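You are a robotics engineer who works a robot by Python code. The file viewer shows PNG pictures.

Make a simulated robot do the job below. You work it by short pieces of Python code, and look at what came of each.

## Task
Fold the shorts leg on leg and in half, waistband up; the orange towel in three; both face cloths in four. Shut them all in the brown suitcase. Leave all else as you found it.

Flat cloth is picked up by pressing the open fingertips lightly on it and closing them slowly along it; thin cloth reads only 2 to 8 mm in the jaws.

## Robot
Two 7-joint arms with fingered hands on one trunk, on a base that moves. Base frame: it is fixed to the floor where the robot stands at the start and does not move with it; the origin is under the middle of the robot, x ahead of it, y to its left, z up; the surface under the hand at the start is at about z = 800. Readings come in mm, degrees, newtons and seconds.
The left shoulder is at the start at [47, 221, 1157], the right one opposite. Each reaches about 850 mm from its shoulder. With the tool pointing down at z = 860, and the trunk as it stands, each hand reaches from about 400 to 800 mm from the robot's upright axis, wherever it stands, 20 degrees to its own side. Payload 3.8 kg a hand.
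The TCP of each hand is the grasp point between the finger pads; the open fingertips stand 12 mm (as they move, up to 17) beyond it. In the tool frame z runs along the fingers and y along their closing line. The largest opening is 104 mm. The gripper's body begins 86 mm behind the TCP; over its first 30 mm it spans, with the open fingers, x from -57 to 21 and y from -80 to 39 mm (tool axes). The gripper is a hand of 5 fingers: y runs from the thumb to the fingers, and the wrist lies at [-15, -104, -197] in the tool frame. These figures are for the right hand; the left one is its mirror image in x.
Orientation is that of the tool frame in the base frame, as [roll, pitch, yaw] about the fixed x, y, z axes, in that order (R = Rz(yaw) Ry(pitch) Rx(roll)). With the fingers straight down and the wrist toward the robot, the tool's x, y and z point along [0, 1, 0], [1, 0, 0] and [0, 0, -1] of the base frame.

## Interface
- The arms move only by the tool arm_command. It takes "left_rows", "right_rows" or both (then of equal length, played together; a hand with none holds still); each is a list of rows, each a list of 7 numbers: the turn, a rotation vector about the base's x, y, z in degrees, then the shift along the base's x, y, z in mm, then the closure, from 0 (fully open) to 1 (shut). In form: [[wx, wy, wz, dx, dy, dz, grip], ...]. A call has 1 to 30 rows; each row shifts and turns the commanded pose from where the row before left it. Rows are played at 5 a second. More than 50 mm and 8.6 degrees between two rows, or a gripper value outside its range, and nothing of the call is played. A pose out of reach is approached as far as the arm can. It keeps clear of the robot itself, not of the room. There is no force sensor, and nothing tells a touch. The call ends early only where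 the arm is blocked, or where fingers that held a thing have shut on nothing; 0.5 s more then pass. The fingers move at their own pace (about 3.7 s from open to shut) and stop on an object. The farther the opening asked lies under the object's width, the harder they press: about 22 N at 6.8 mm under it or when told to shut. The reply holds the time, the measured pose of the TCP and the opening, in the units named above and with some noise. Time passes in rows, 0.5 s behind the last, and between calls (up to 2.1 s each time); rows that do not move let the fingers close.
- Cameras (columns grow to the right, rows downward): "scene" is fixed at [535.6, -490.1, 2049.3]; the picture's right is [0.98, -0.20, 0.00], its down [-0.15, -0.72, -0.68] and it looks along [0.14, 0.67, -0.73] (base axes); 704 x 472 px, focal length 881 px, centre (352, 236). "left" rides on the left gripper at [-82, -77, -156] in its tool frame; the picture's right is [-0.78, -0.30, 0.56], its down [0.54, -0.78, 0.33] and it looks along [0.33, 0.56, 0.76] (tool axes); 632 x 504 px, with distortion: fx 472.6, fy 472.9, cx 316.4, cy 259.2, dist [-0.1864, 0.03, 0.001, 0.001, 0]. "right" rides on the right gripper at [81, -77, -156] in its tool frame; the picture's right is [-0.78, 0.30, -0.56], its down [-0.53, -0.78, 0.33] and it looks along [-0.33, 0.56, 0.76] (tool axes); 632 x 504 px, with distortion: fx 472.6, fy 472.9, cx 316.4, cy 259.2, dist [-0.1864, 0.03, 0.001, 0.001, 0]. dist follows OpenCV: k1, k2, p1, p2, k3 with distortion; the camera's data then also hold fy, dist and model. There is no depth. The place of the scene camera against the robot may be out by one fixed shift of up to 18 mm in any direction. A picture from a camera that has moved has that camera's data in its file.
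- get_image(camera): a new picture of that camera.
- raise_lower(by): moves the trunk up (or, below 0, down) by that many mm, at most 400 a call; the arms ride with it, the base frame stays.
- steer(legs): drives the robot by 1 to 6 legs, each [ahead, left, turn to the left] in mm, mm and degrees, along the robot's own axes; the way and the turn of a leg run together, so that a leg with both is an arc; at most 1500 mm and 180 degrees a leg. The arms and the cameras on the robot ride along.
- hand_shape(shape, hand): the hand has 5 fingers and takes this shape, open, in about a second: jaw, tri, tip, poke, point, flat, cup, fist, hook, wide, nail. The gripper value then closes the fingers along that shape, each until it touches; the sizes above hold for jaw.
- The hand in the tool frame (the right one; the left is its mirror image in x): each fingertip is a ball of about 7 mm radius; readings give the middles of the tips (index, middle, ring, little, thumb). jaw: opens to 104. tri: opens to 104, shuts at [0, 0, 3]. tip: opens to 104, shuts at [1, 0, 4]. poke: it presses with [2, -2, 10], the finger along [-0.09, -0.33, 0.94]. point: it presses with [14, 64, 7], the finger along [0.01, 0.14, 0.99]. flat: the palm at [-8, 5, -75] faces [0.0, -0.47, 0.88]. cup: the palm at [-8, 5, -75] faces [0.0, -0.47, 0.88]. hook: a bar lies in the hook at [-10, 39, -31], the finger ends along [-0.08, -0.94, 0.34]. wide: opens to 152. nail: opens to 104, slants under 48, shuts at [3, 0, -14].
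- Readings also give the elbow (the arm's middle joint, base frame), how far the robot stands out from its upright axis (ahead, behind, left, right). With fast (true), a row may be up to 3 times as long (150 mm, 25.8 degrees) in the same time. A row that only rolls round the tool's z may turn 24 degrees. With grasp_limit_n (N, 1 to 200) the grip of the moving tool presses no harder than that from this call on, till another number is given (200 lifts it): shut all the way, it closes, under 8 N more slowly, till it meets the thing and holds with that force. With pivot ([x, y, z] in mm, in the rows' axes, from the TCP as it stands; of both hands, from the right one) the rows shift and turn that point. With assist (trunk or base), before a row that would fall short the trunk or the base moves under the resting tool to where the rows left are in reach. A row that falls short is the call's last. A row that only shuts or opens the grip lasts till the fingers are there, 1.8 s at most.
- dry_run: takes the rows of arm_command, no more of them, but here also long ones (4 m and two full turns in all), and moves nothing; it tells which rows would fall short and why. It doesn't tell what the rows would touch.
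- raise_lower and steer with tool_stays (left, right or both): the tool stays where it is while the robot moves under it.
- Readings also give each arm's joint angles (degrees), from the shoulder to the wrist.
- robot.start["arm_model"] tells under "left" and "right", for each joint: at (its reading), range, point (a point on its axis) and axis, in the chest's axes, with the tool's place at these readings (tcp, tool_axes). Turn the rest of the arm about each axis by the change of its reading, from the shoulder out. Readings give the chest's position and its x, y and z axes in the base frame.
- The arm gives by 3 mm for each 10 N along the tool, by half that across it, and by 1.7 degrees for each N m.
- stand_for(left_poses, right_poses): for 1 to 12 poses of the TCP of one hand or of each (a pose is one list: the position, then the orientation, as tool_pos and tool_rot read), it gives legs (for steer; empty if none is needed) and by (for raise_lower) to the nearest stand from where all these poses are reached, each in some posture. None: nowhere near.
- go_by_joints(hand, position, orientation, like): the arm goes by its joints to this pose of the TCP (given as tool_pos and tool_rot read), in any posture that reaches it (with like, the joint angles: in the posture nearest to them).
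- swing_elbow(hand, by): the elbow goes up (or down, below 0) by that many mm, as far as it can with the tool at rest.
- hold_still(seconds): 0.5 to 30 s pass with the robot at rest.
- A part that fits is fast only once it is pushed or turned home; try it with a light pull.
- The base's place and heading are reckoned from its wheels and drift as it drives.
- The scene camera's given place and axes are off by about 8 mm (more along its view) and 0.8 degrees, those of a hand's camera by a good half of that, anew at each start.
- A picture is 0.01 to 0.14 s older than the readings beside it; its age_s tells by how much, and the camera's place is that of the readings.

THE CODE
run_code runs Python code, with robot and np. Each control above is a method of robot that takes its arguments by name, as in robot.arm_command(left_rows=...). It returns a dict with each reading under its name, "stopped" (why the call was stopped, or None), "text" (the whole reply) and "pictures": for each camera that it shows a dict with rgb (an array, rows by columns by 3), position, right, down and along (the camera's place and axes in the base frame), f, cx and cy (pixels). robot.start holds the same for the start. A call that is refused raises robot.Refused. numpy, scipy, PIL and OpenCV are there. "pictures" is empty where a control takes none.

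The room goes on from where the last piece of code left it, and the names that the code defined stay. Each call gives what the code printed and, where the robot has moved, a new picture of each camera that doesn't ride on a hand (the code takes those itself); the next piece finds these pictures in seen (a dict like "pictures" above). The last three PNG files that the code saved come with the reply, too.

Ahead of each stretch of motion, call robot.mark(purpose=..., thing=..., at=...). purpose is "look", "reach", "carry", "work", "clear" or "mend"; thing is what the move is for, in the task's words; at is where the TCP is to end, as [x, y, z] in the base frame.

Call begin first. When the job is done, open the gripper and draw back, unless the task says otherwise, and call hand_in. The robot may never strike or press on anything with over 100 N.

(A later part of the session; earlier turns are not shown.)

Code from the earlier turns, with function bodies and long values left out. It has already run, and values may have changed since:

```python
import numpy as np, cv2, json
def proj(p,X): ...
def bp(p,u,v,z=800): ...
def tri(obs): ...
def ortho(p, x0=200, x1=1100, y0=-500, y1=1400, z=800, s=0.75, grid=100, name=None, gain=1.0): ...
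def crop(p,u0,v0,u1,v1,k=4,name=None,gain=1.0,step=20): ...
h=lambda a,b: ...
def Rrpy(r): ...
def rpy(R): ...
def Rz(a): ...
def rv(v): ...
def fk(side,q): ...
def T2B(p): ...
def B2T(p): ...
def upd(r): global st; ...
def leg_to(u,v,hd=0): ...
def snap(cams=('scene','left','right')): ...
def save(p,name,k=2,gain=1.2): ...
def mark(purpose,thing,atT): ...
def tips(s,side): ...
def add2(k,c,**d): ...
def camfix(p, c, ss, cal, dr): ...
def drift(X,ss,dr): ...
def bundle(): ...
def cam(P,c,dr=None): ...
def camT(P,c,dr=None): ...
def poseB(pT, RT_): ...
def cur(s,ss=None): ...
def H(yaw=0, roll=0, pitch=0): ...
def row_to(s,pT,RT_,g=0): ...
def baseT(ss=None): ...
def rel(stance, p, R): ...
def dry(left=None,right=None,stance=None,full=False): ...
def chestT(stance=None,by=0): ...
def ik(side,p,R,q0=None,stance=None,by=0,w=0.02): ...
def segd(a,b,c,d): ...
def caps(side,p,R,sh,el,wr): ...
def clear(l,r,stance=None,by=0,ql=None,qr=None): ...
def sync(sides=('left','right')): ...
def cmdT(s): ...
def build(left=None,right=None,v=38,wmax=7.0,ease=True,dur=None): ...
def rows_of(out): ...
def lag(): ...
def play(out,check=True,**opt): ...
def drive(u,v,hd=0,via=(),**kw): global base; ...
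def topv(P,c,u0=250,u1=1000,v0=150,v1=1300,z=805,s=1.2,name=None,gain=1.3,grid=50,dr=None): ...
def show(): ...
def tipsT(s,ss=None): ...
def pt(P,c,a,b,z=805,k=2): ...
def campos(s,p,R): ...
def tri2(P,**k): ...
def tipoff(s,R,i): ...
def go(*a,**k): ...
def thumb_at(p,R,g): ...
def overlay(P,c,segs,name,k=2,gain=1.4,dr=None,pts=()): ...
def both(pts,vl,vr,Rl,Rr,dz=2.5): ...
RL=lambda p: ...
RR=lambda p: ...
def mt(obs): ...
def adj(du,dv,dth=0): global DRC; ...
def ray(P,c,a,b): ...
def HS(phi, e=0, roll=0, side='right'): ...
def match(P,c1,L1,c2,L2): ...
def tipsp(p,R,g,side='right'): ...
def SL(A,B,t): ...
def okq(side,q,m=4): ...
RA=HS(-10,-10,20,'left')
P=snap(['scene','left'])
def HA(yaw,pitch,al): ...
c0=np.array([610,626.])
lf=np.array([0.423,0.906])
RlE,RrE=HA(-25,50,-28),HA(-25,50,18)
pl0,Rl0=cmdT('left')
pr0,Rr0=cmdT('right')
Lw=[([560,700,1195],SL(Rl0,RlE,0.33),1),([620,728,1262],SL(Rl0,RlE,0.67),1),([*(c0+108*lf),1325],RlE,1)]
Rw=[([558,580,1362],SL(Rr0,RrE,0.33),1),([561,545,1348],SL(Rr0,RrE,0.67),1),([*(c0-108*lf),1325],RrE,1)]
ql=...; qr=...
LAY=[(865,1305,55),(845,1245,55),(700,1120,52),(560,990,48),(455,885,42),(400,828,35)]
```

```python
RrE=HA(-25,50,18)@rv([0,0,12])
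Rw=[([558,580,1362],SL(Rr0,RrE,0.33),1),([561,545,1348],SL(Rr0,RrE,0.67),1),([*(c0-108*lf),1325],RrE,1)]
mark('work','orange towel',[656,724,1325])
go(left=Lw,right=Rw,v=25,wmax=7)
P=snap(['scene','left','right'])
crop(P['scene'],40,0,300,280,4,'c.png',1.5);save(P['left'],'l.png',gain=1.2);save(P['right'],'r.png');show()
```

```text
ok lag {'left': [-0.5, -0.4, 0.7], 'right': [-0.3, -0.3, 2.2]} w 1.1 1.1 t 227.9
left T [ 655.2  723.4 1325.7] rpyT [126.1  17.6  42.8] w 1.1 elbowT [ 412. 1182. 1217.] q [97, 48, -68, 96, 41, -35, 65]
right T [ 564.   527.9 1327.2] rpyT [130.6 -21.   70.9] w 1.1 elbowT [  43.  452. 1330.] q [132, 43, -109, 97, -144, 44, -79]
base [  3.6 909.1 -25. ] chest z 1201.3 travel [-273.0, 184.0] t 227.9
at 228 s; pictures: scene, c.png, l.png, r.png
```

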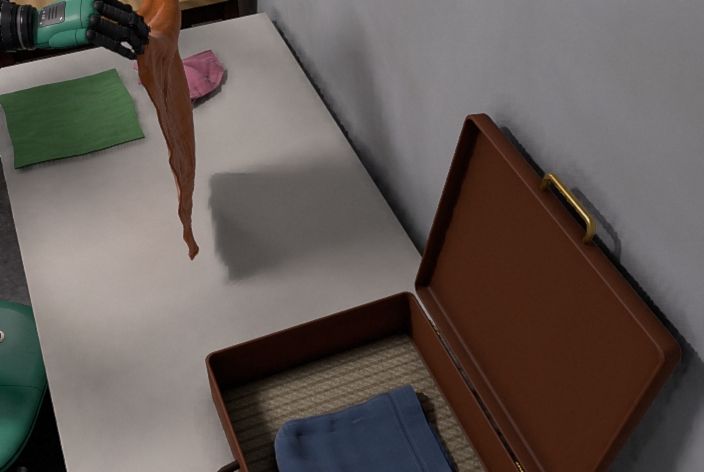

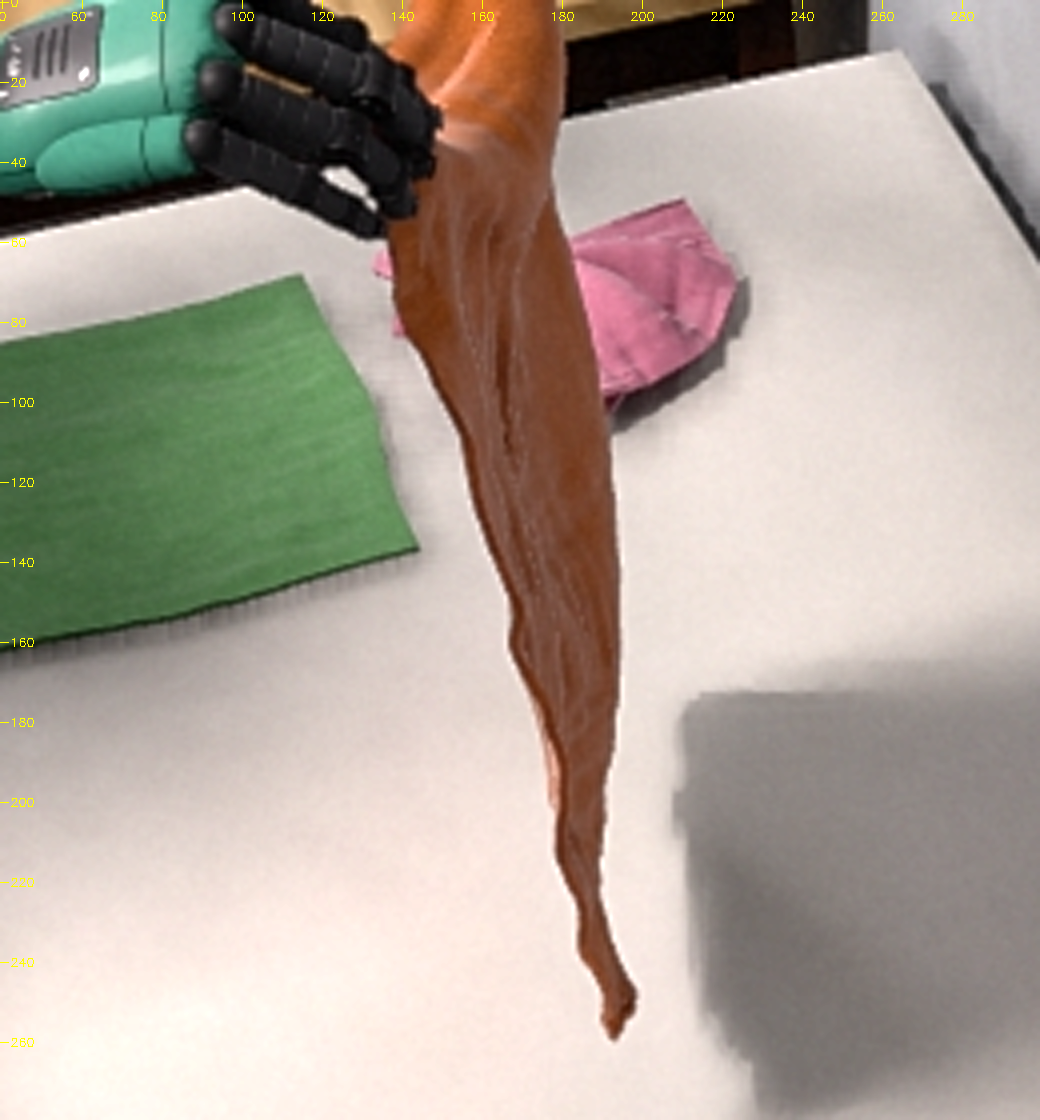

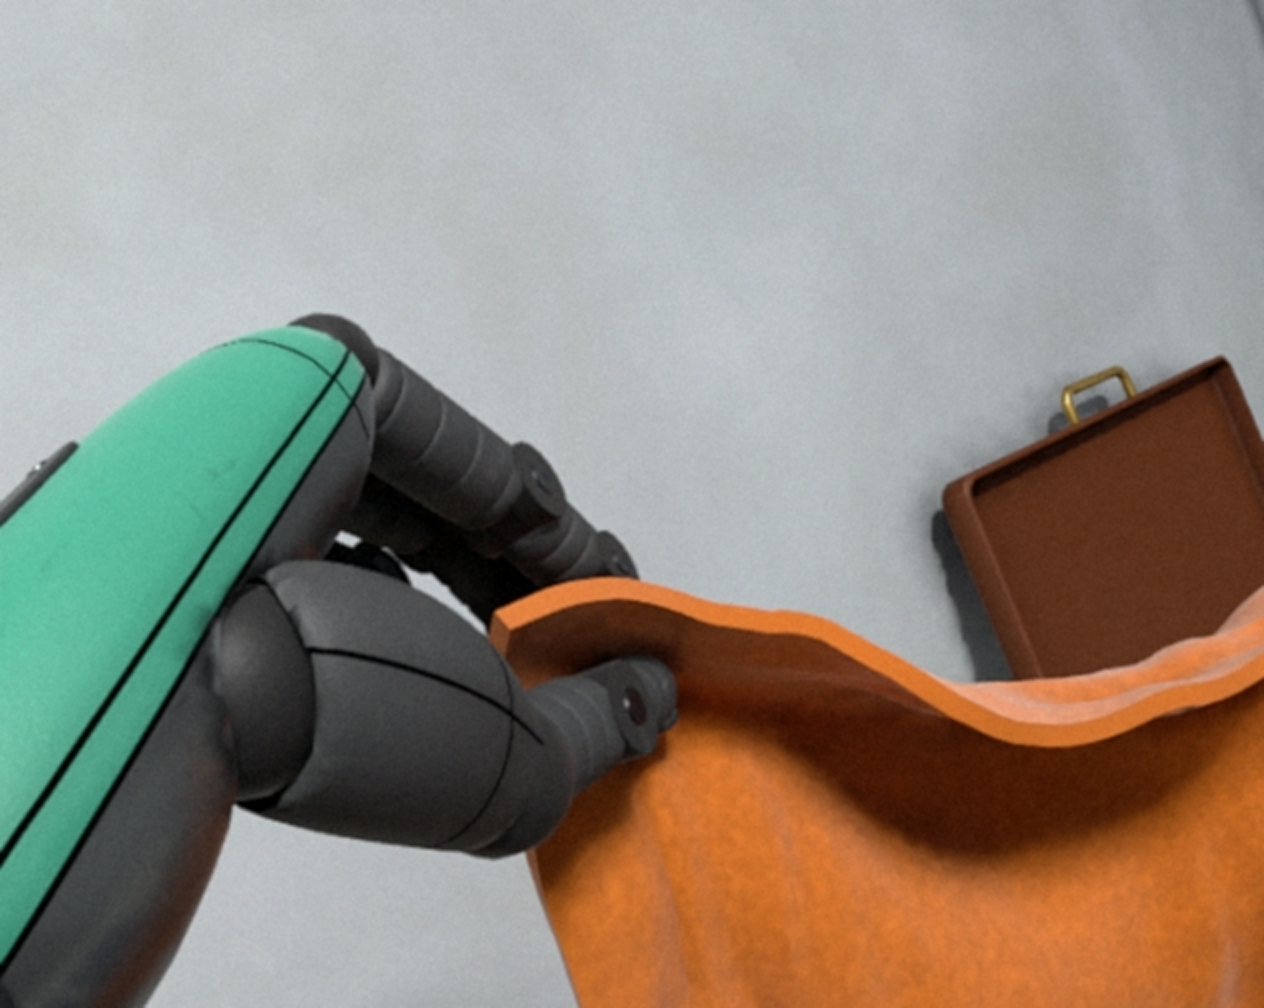

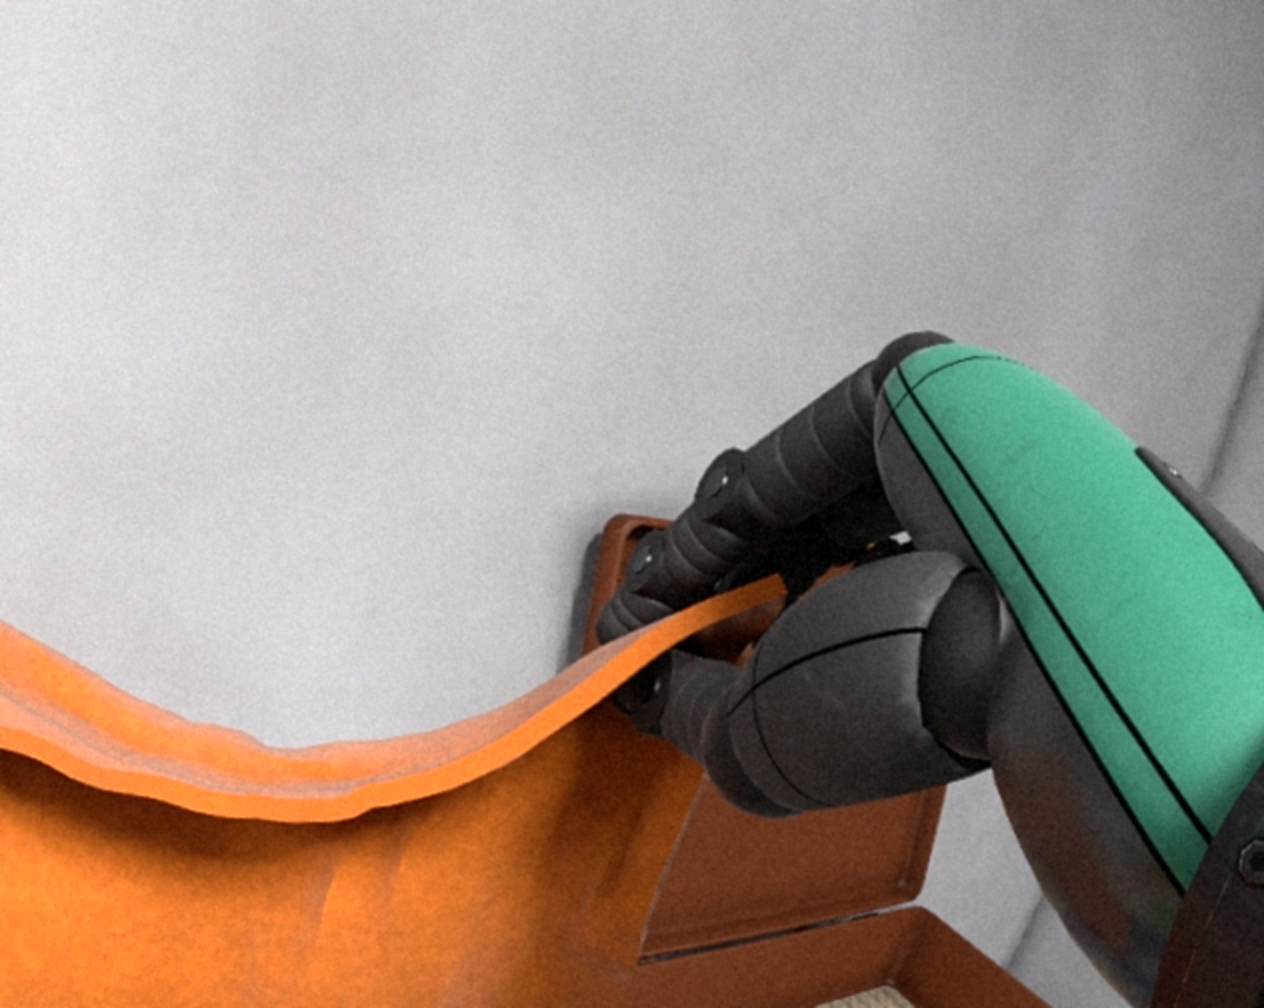

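```python
mark('carry','orange towel',[690,710,1325])
r=drive(20,600,0);print(r['stopped']);show()
P=snap(['scene','left','right'])
save(P['scene'],'s.png')
def LH(p): return HA(0,p,-28)
def RH(p,ro=14): return HA(0,p,18)@rv([0,0,ro])
LAY=[(860,1300,55),(842,1245,55),(700,1120,52),(560,990,48),(455,885,42),(400,828,35)]
print(dry(left=[([u_,714,z_],LH(p_),1) for u_,z_,p_ in LAY],right=[([u_,486,z_],RH(p_),1) for u_,z_,p_ in LAY]))
```

```text
legs [[83.4, -300.6, 25.0]] base [ 1.850e+01  6.034e+02 -1.000e-01] t 230.6
None
left T [ 687.1  712.1 1326.3] rpyT [126.3  17.4  68. ] w 1.1 elbowT [ 272. 1024. 1218.] q [98, 48, -68, 95, 41, -35, 64]
right T [ 688.4  497.2 1326.5] rpyT [130.6 -20.8  96.6] w 1.1 elbowT [ 249.  205. 1329.] q [132, 43, -109, 97, -144, 44, -79]
base [ 1.850e+01  6.034e+02 -1.000e-01] chest z 1201.2 travel [-273.0, 184.0] t 230.6
right hand would fall short: row 2, 3, 4, 5, 6 (row 2: joint 5 at its end (1 is at the shoulder); short by 3.0 mm and 0.0 degrees; another posture of the arm reaches the last pose; with assist the robot looks for a place from which the rows are in reach)
at 231 s; pictures: scene, s.png
```

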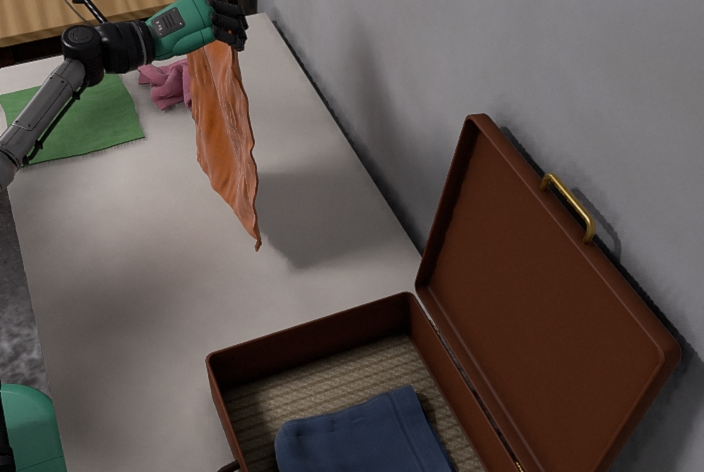

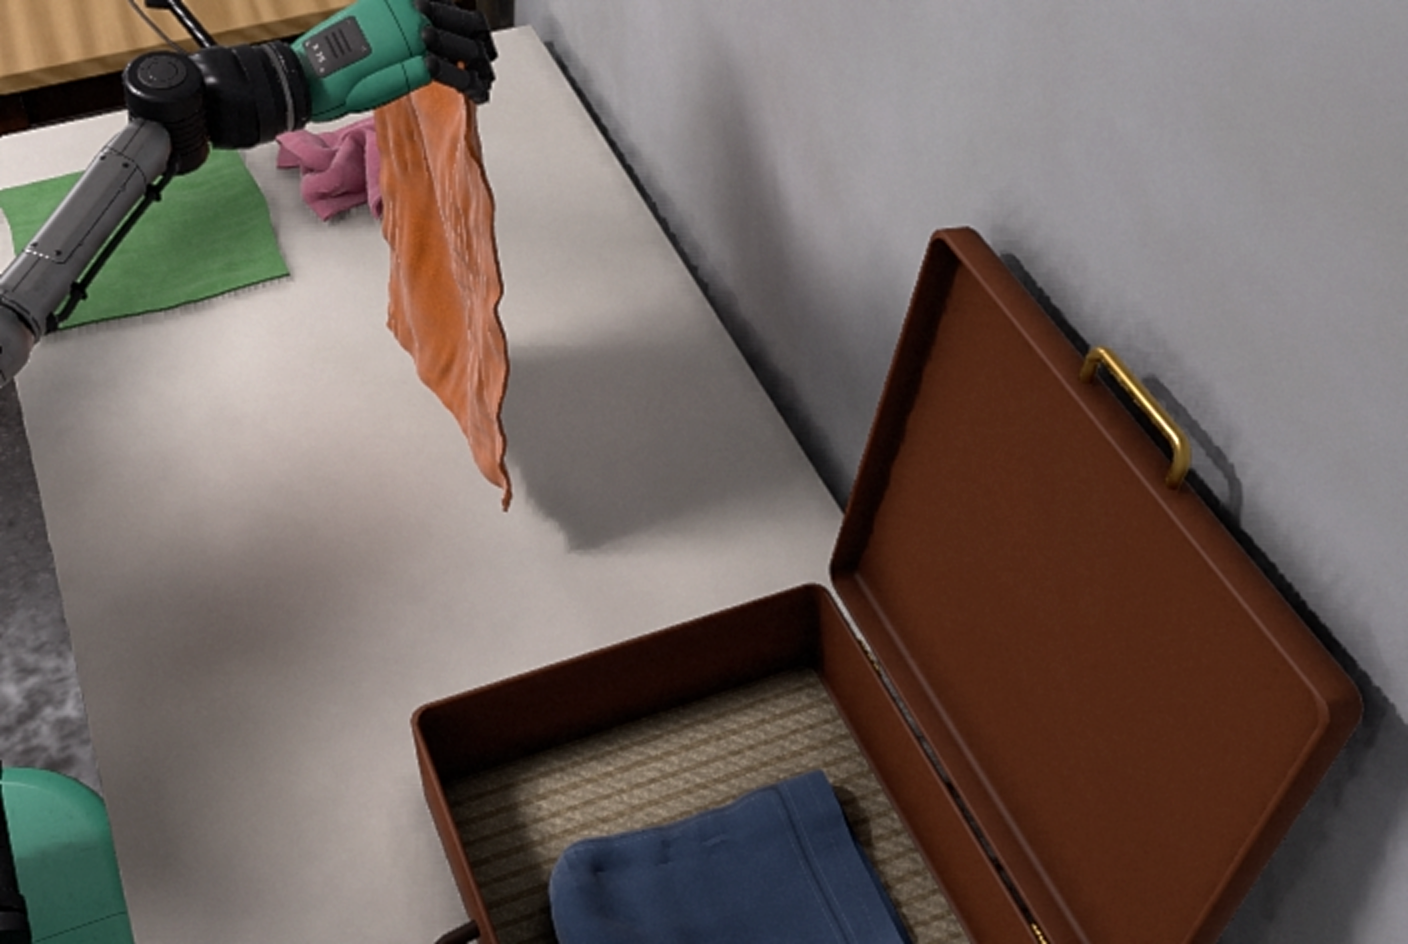

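```python
for z in (840,860,880): print(pt(P,'scene',506,511,z),pt(P,'scene',388,325,z))
LAY=[(850,1295,50),(835,1245,48),(700,1120,42),(560,990,38),(455,885,33),(400,828,30)]
for al,ro,yw,dp in [(18,0,0,0),(28,0,0,0),(18,0,15,0),(28,0,15,0),(18,0,15,-8),(10,0,25,0)]:
    f=lambda p:HA(yw,p+dp,al)@rv([0,0,ro])
    print(al,ro,yw,dp,dry(right=[([u_,490,z_],f(p_),1) for u_,z_,p_ in LAY])[:200])
print(dry(left=[([u_,718,z_],LH(p_),1) for u_,z_,p_ in LAY]))
```

```text
[692.1 495.6 840. ] [662.  786.7 840. ]
[687.5 477.7 860. ] [657.9 763.9 860. ]
[683.  459.7 880. ] [653.9 741.1 880. ]
18 0 0 0 right hand would fall short: row 4, 5, 6 (row 4: joint 5 at its end (1 is at the shoulder); short by 157.0 mm and 3.0 degrees; another posture of the arm reaches the last pose; with assist the robot l
28 0 0 0 every row is in reach
18 0 15 0 right hand would fall short: row 1 (row 1: joint 3 at its end (1 is at the shoulder); short by 4.0 mm and 0.0 degrees; another posture of the arm reaches the last pose; with assist the robot looks for
28 0 15 0 right hand would fall short: row 1, 2 (row 1: the arm is stretched; short by 17.0 mm and 3.0 degrees; another posture of the arm reaches the last pose; with assist the robot looks for a place from whi
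18 0 15 -8 right hand would fall short: row 1, 2 (row 1: joint 3 at its end (1 is at the shoulder); short by 15.0 mm and 2.0 degrees; another posture of the arm reaches the last pose; with assist the robot looks
10 0 25 0 right hand would fall short: row 1 (row 1: joint 3 at its end (1 is at the shoulder); short by 10.0 mm and 2.0 degrees; another posture of the arm reaches the last pose; with assist the robot looks fo
every row is in reach
at 234 s; pictures: scene
```

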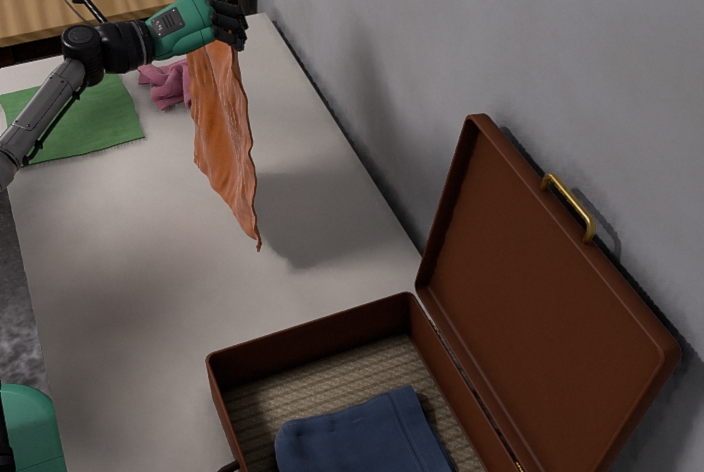

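```python
def RH(p): return HA(0,p,28)
LAY=[(780,1318,50),(850,1292,50),(828,1250,48),(690,1125,42),(545,995,38),(432,888,33),(368,836,30)]
Lw=[([u_,719,z_],LH(p_),1) for u_,z_,p_ in LAY];Rw=[([u_,491,z_],RH(p_),1) for u_,z_,p_ in LAY]
print(dry(left=Lw,right=Rw))
mark('work','orange towel',[368,719,836])
go(left=Lw[:2],right=Rw[:2],v=22)
go(left=Lw[2:],right=Rw[2:],v=[18,32,32,30,22])
P=snap(['scene','left','right'])
save(P['left'],'l.png',gain=1.2);save(P['right'],'r.png');topv(P,'scene',250,1000,300,950,805,1.3,'t.png');show()
```

```text
every row is in reach
ok lag {'left': [-0.8, 1.3, -0.5], 'right': [-0.8, 1.6, 0.6]} w 1.1 1.1 t 236.3
ok lag {'left': [-1.5, 1.7, 0.1], 'right': [-0.8, 1.5, 0.2]} w 1.1 1.1 t 241.8
left T [366.5 720.7 836.1] rpyT [147.1  23.8  75.4] w 1.1 elbowT [  57. 1091. 1070.] q [-1, 69, -55, 133, -58, -40, 126]
right T [367.2 492.5 836.2] rpyT [147.  -24.3 104.7] w 1.1 elbowT [-109.  270.  986.] q [-39, 24, -8, 133, -165, 13, -159]
base [ 1.840e+01  6.036e+02 -1.000e-01] chest z 1201.5 travel [-273.0, 184.0] t 241.8
at 242 s; pictures: scene, l.png, r.png, t.png
```

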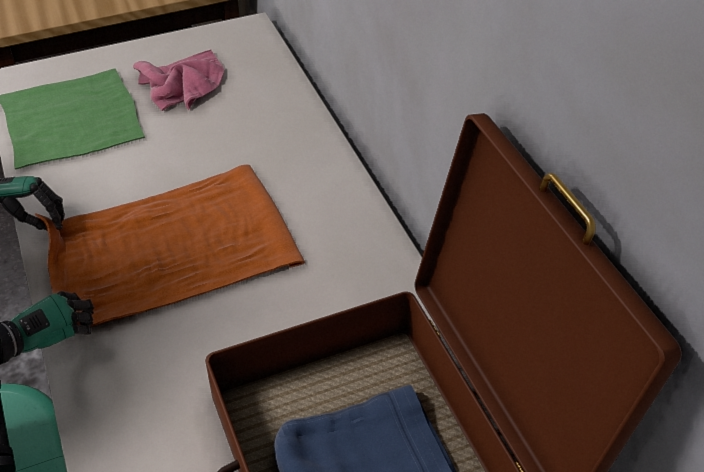

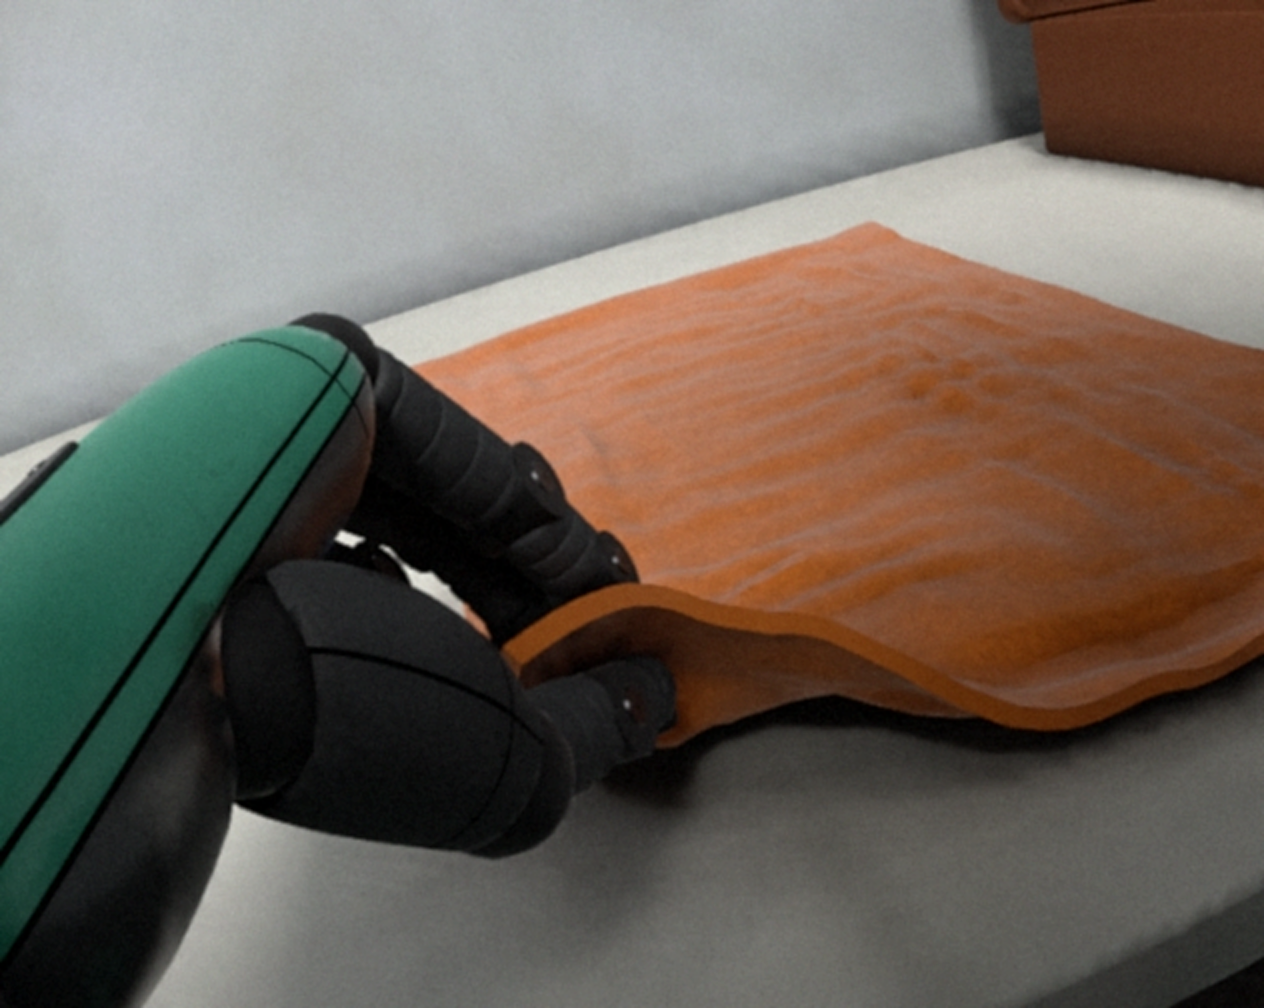

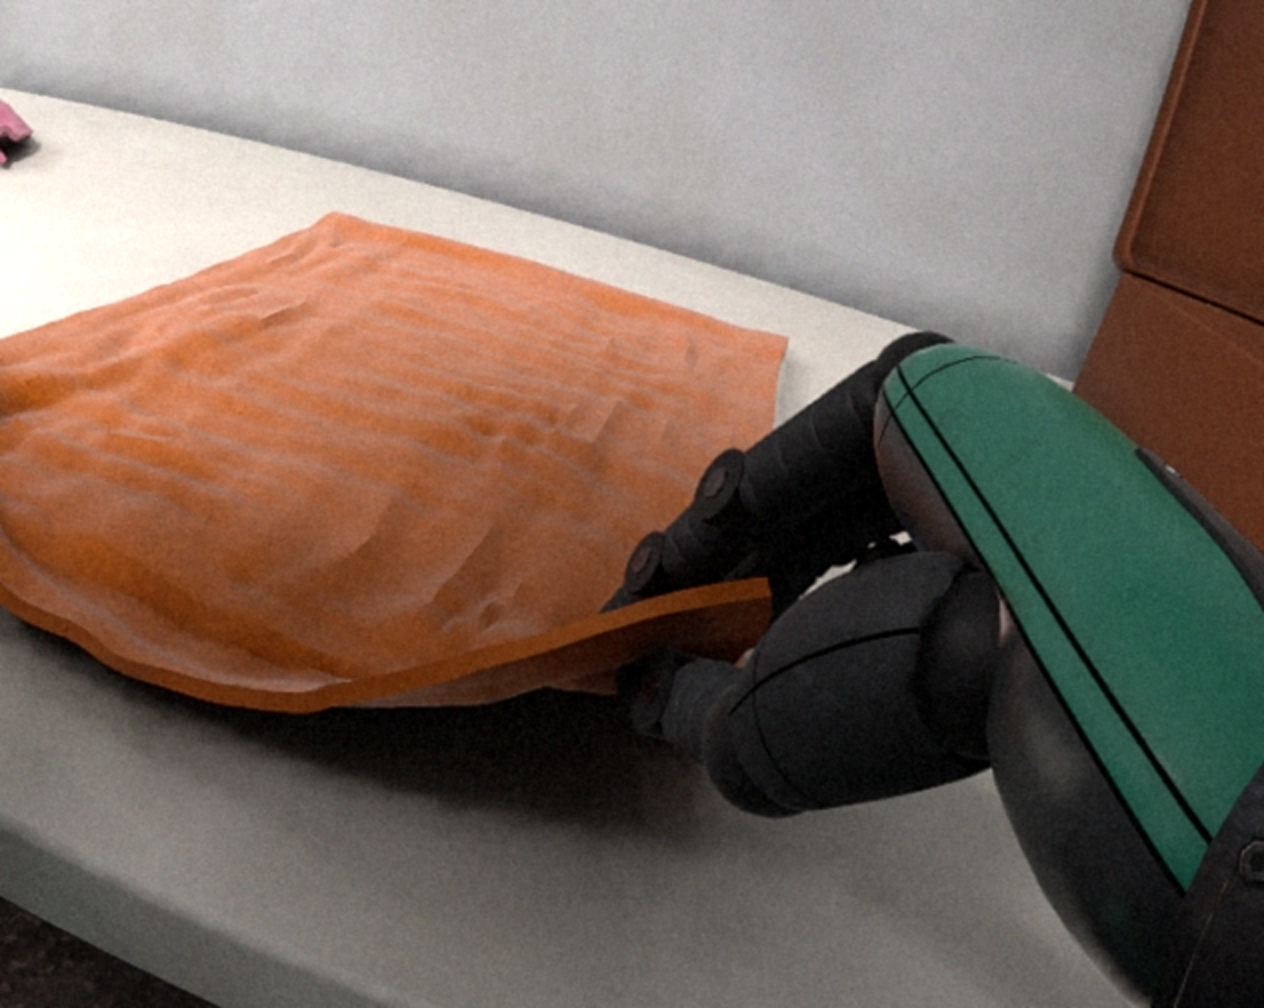

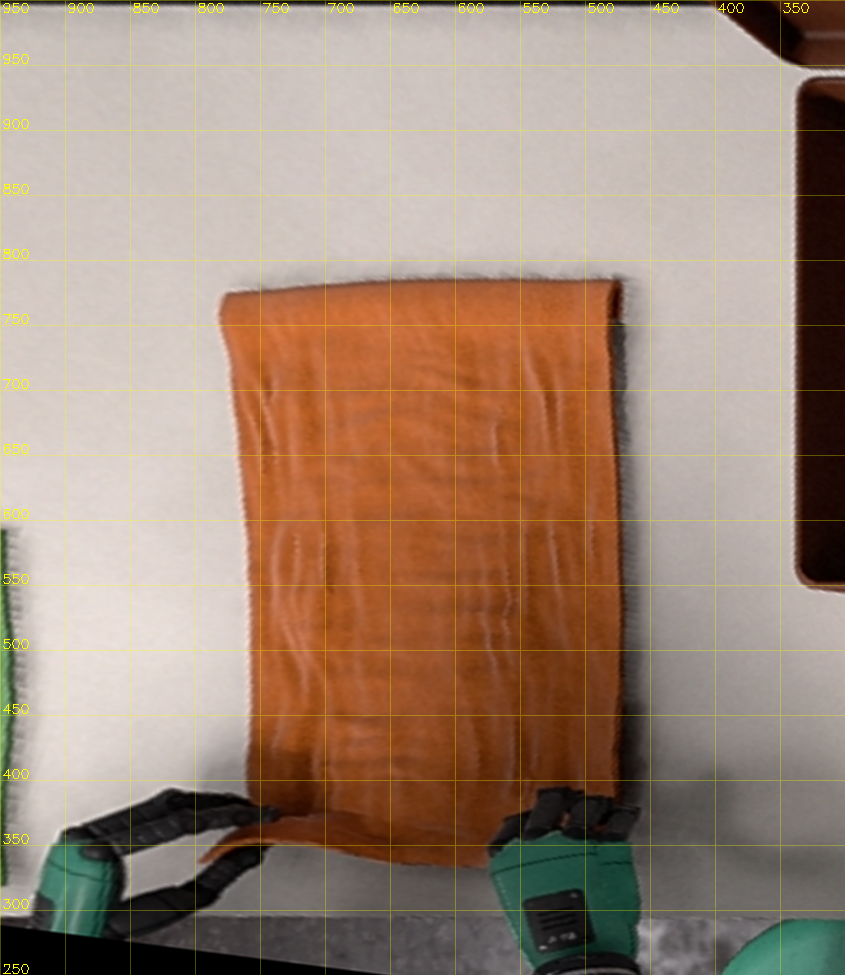

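```python
def LP(p): return HA(-6,p,-5)
def RP(p): return HA(6,p,5)
Lw=[([364,728,838],LH(30),0.75),([358,757,850],LH(27),0.6),([385,765,905],SL(LH(27),LP(2),0.4),0.5),([478,720,890],LP(2),0.4)]
Rw=[([364,482,838],RH(30),0.75),([358,455,850],RH(27),0.6),([385,450,905],SL(RH(27),RP(2),0.4),0.5),([478,516,890],RP(2),0.4)]
print(dry(left=Lw,right=Rw));clear(Lw[-1][:2],Rw[-1][:2])
mark('clear','orange towel',[478,720,890])
go(left=Lw,right=Rw,v=25)
P=snap(['scene','left','right'])
topv(P,'left',280,900,400,850,805,1.6,'l.png');topv(P,'right',280,900,400,850,805,1.6,'r.png');topv(P,'scene',280,900,400,850,805,1.6,'t.png');show()
```

```text
left hand would fall short: row 3 (row 3: joint 4 at its end (1 is at the shoulder); short by 26.0 mm and 6.0 degrees; another posture of the arm reaches the last pose; with assist the robot looks for a place from which the rows are in reach) | right hand would fall short: row 3 (row 3: joint 4 at its end (1 is at the shoulder); short by 29.0 mm and 6.0 degrees; another posture of the arm reaches the last pose; with assist the robot looks for a place from which the rows are in reach)
None gap 30 (6, 6) L err 0.0 [ 41.  50. -54. 125.  29. -74.  58.] el [ 189. 1035. 1041.] | R err 0.0 [  25.   33.  -37.  124. -162.   83. -136.] el [166. 242. 966.]
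NOT PLAYED: left hand would fall short: row 10, 11 (row 10: joint 4 at its end (1 is at the shoulder); short by 20.0 mm and 3.0 degrees; another posture of the arm reaches the last pose; with assist the robot looks for a place from which the rows are in reach) | right hand would fall short: row 10, 11, 14, 15, 16 (row 10: joint 4 at its end (1 is at the shoulder); short by 22.0 mm and 4.0 degrees; another posture of the arm reaches the last pose; with assist the robot looks for a place from which the rows are in reach)
FAIL lag {'left': [-1.5, 1.7, 0.1], 'right': [-0.8, 1.5, 0.2]} w 1.1 1.1 t 241.8
Traceback (most recent call last):
  File "code103", line 7, in <module>
    go(left=Lw,right=Rw,v=25)
    ~~^^^^^^^^^^^^^^^^^^^^^^^
  File "code43", line 4, in go
    if not _go(*a,**k): raise RuntimeError('move not completed')
                        ^^^^^^^^^^^^^^^^^^^^^^^^^^^^^^^^^^^^^^^^
RuntimeError: move not completed
at 242 s; pictures: scene
```

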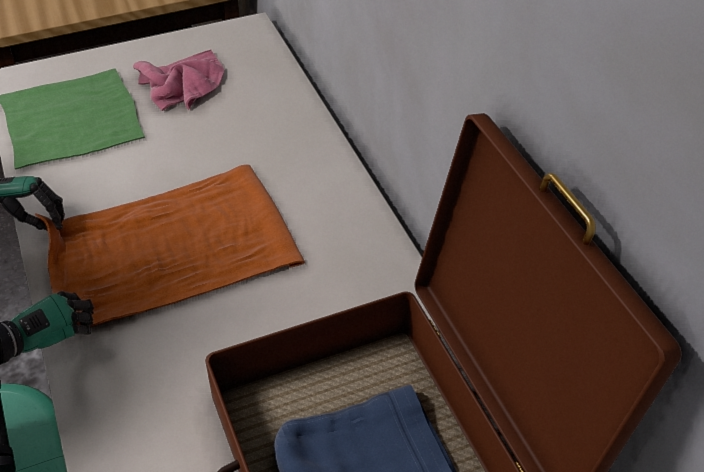

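```python
Lw=[([365,730,838],LH(30),0.75),([366,772,843],LH(27),0.62),([425,772,868],SL(LH(27),LP(2),0.45),0.5),([488,720,878],LP(2),0.4)]
Rw=[([365,480,838],RH(30),0.75),([366,448,843],RH(27),0.62),([425,455,868],SL(RH(27),RP(2),0.45),0.5),([488,516,878],RP(2),0.4)]
print(dry(left=Lw,right=Rw))
go(left=Lw,right=Rw,v=25)
P=snap(['scene','left','right'])
topv(P,'left',280,900,400,850,805,1.6,'l.png');topv(P,'right',280,900,400,850,805,1.6,'r.png');topv(P,'scene',280,900,400,850,805,1.6,'t.png');show()
```

```text
every row is in reach
ok lag {'left': [-1.5, 1.1, 0.3], 'right': [-0.7, 1.9, 0.4]} w 60.4 63.5 t 245.4
left T [486.5 721.1 878.3] rpyT [178.1   5.1  83.8] w 60.4 elbowT [ 193. 1035. 1043.] q [42, 50, -56, 122, 29, -71, 58]
right T [487.3 517.9 878.4] rpyT [178.2  -4.9  96.2] w 63.5 elbowT [163. 255. 956.] q [24, 30, -35, 121, -164, 82, -139]
base [ 1.840e+01  6.036e+02 -1.000e-01] chest z 1200.7 travel [-273.0, 184.0] t 245.4
at 245 s; pictures: scene, l.png, r.png, t.png
```

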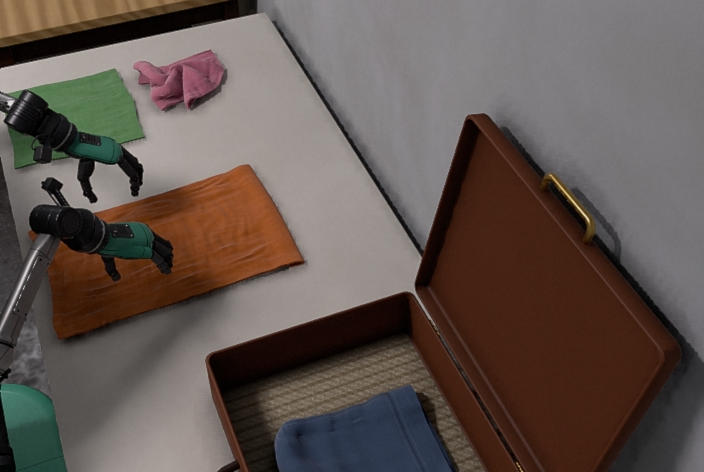

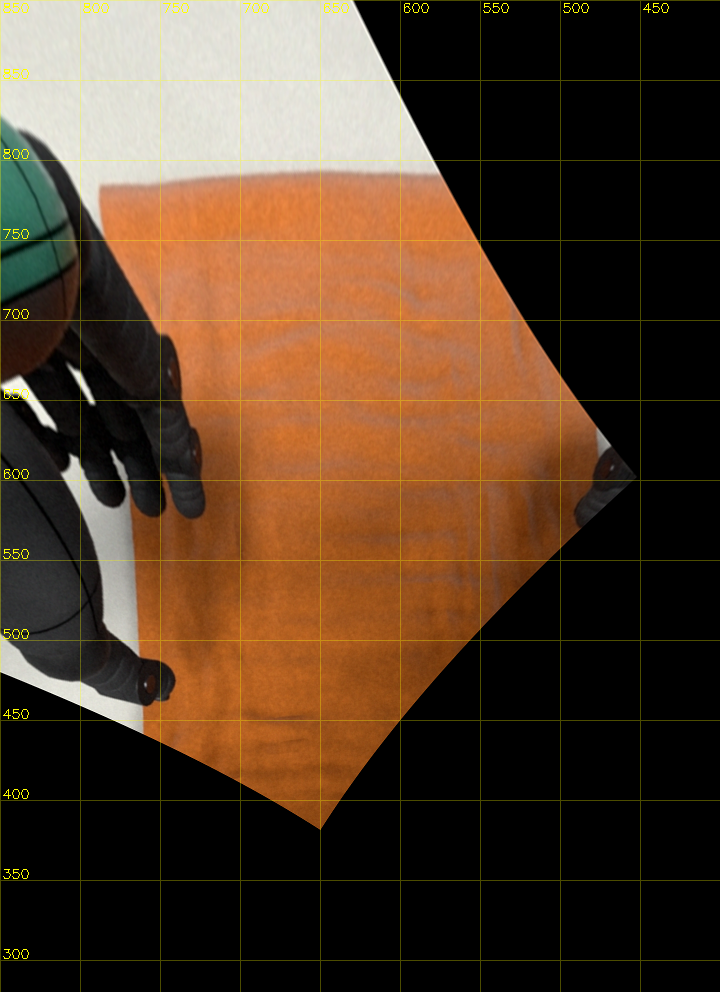

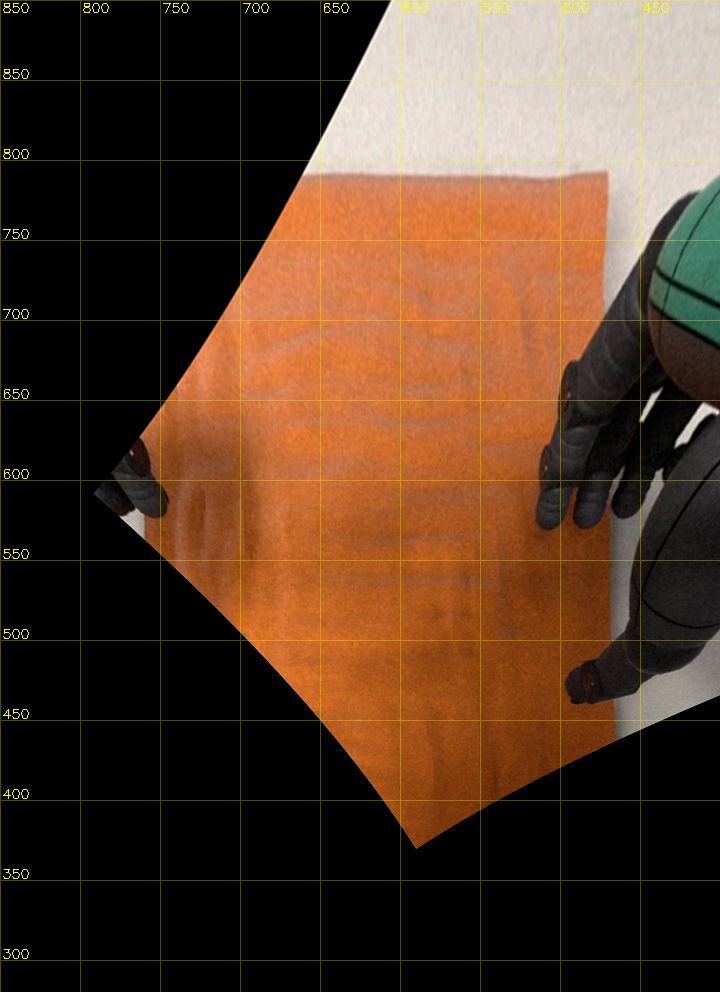

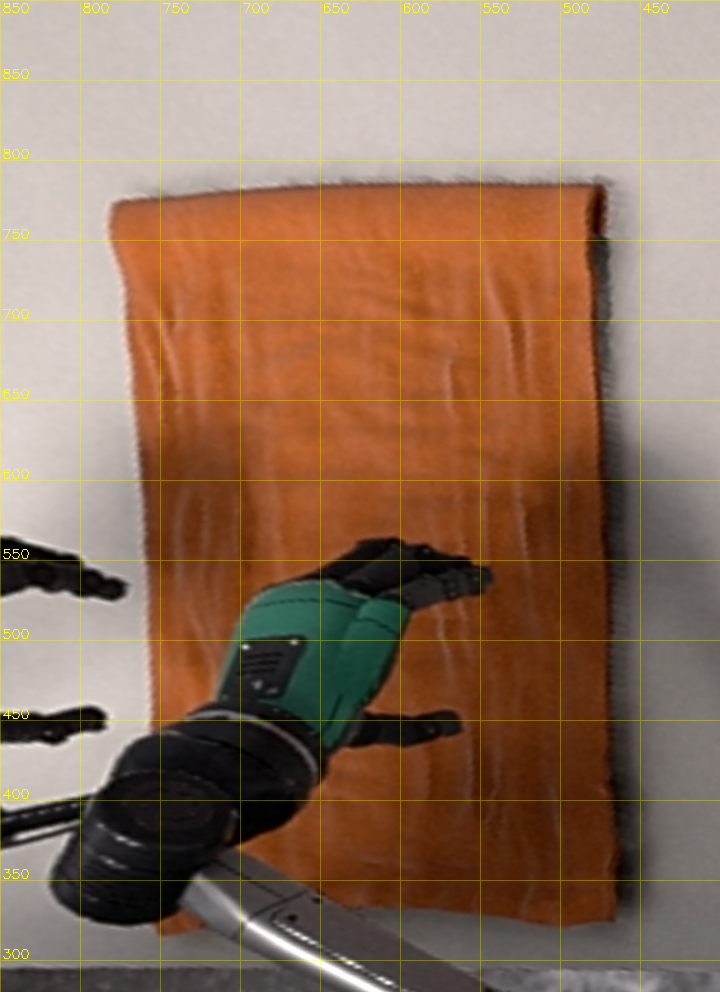

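```python
mark('reach','orange towel',[484,716,814])
go(left=[([484.5,715,835],LP(2.5),0.38),([484.5,715,814],LP(2.5),0.38)],right=[([488.5,513,838],RP(2.5),0.38),([488.5,513,817],RP(2.5),0.38)],v=[25,9])
print(tipsT('left').round(1),tipsT('right').round(1));show()
```

```text
ok lag {'left': [-1.1, 1.0, 1.7], 'right': [-0.5, 1.8, 2.7]} w 63.1 65.0 t 247.0
[[521.9 705.3 814.2]
 [523.5 723.4 812.1]
 [526.2 739.3 815.4]
 [529.2 754.7 826.4]
 [443.3 719.8 811.6]] [[526.7 525.2 818.1]
 [528.7 509.  815.9]
 [530.  490.8 818.2]
 [533.4 477.3 829. ]
 [448.5 510.6 815.2]]
left T [483.4 716.  815.7] rpyT [177.5   4.8  83.8] w 63.1 elbowT [ 182. 1025. 1023.] q [37, 48, -60, 116, 20, -64, 61]
right T [488.  514.8 819.7] rpyT [177.5  -5.2  96.2] w 65.0 elbowT [172. 216. 986.] q [29, 40, -50, 115, -163, 68, -127]
base [ 1.840e+01  6.036e+02 -1.000e-01] chest z 1200.9 travel [-273.0, 184.0] t 247.0
at 247 s; pictures: scene
```

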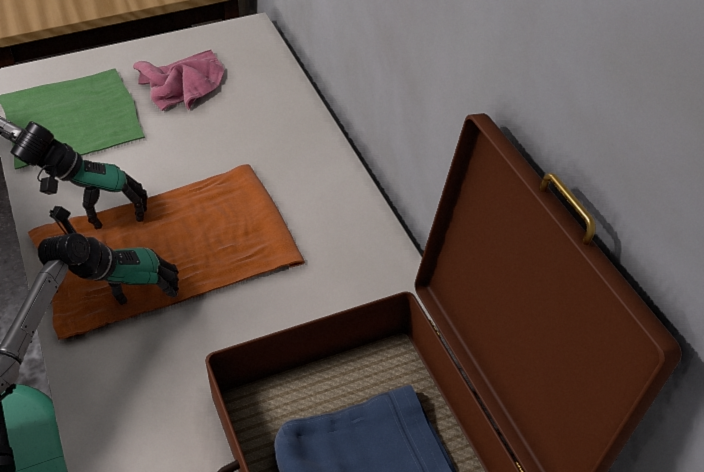

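```python
go(left=[([484.5,715,812.8],LP(3),0.45),([484.5,715,812.5],LP(4.5),1.0),([484.5,715,812.5],LP(4.5),1.0)],right=[([488.5,513,816.5],RP(3),0.45),([488.5,513,816.3],RP(4.5),1.0),([488.5,513,816.3],RP(4.5),1.0)],dur=[2,12,3],ease=False)
P=snap(['scene','left','right'])
save(P['left'],'l.png',gain=1.3);save(P['right'],'r.png',gain=1.2);topv(P,'scene',280,900,400,850,805,1.6,'t.png');show()
```

```text
ok lag {'left': [-0.9, 0.8, 1.4], 'right': [-0.2, 2.0, 4.0]} w 8.4 9.9 t 251.0
left T [483.6 715.8 813.9] rpyT [175.4   5.   83.5] w 8.4 elbowT [ 177. 1028. 1021.] q [36, 48, -60, 117, 17, -62, 62]
right T [488.3 515.  820.3] rpyT [175.2  -5.3  96.5] w 9.9 elbowT [ 191.  195. 1017.] q [38, 46, -61, 116, -164, 65, -117]
base [ 1.840e+01  6.036e+02 -1.000e-01] chest z 1200.2 travel [-273.0, 184.0] t 251.0
at 251 s; pictures: scene, l.png, r.png, t.png
```

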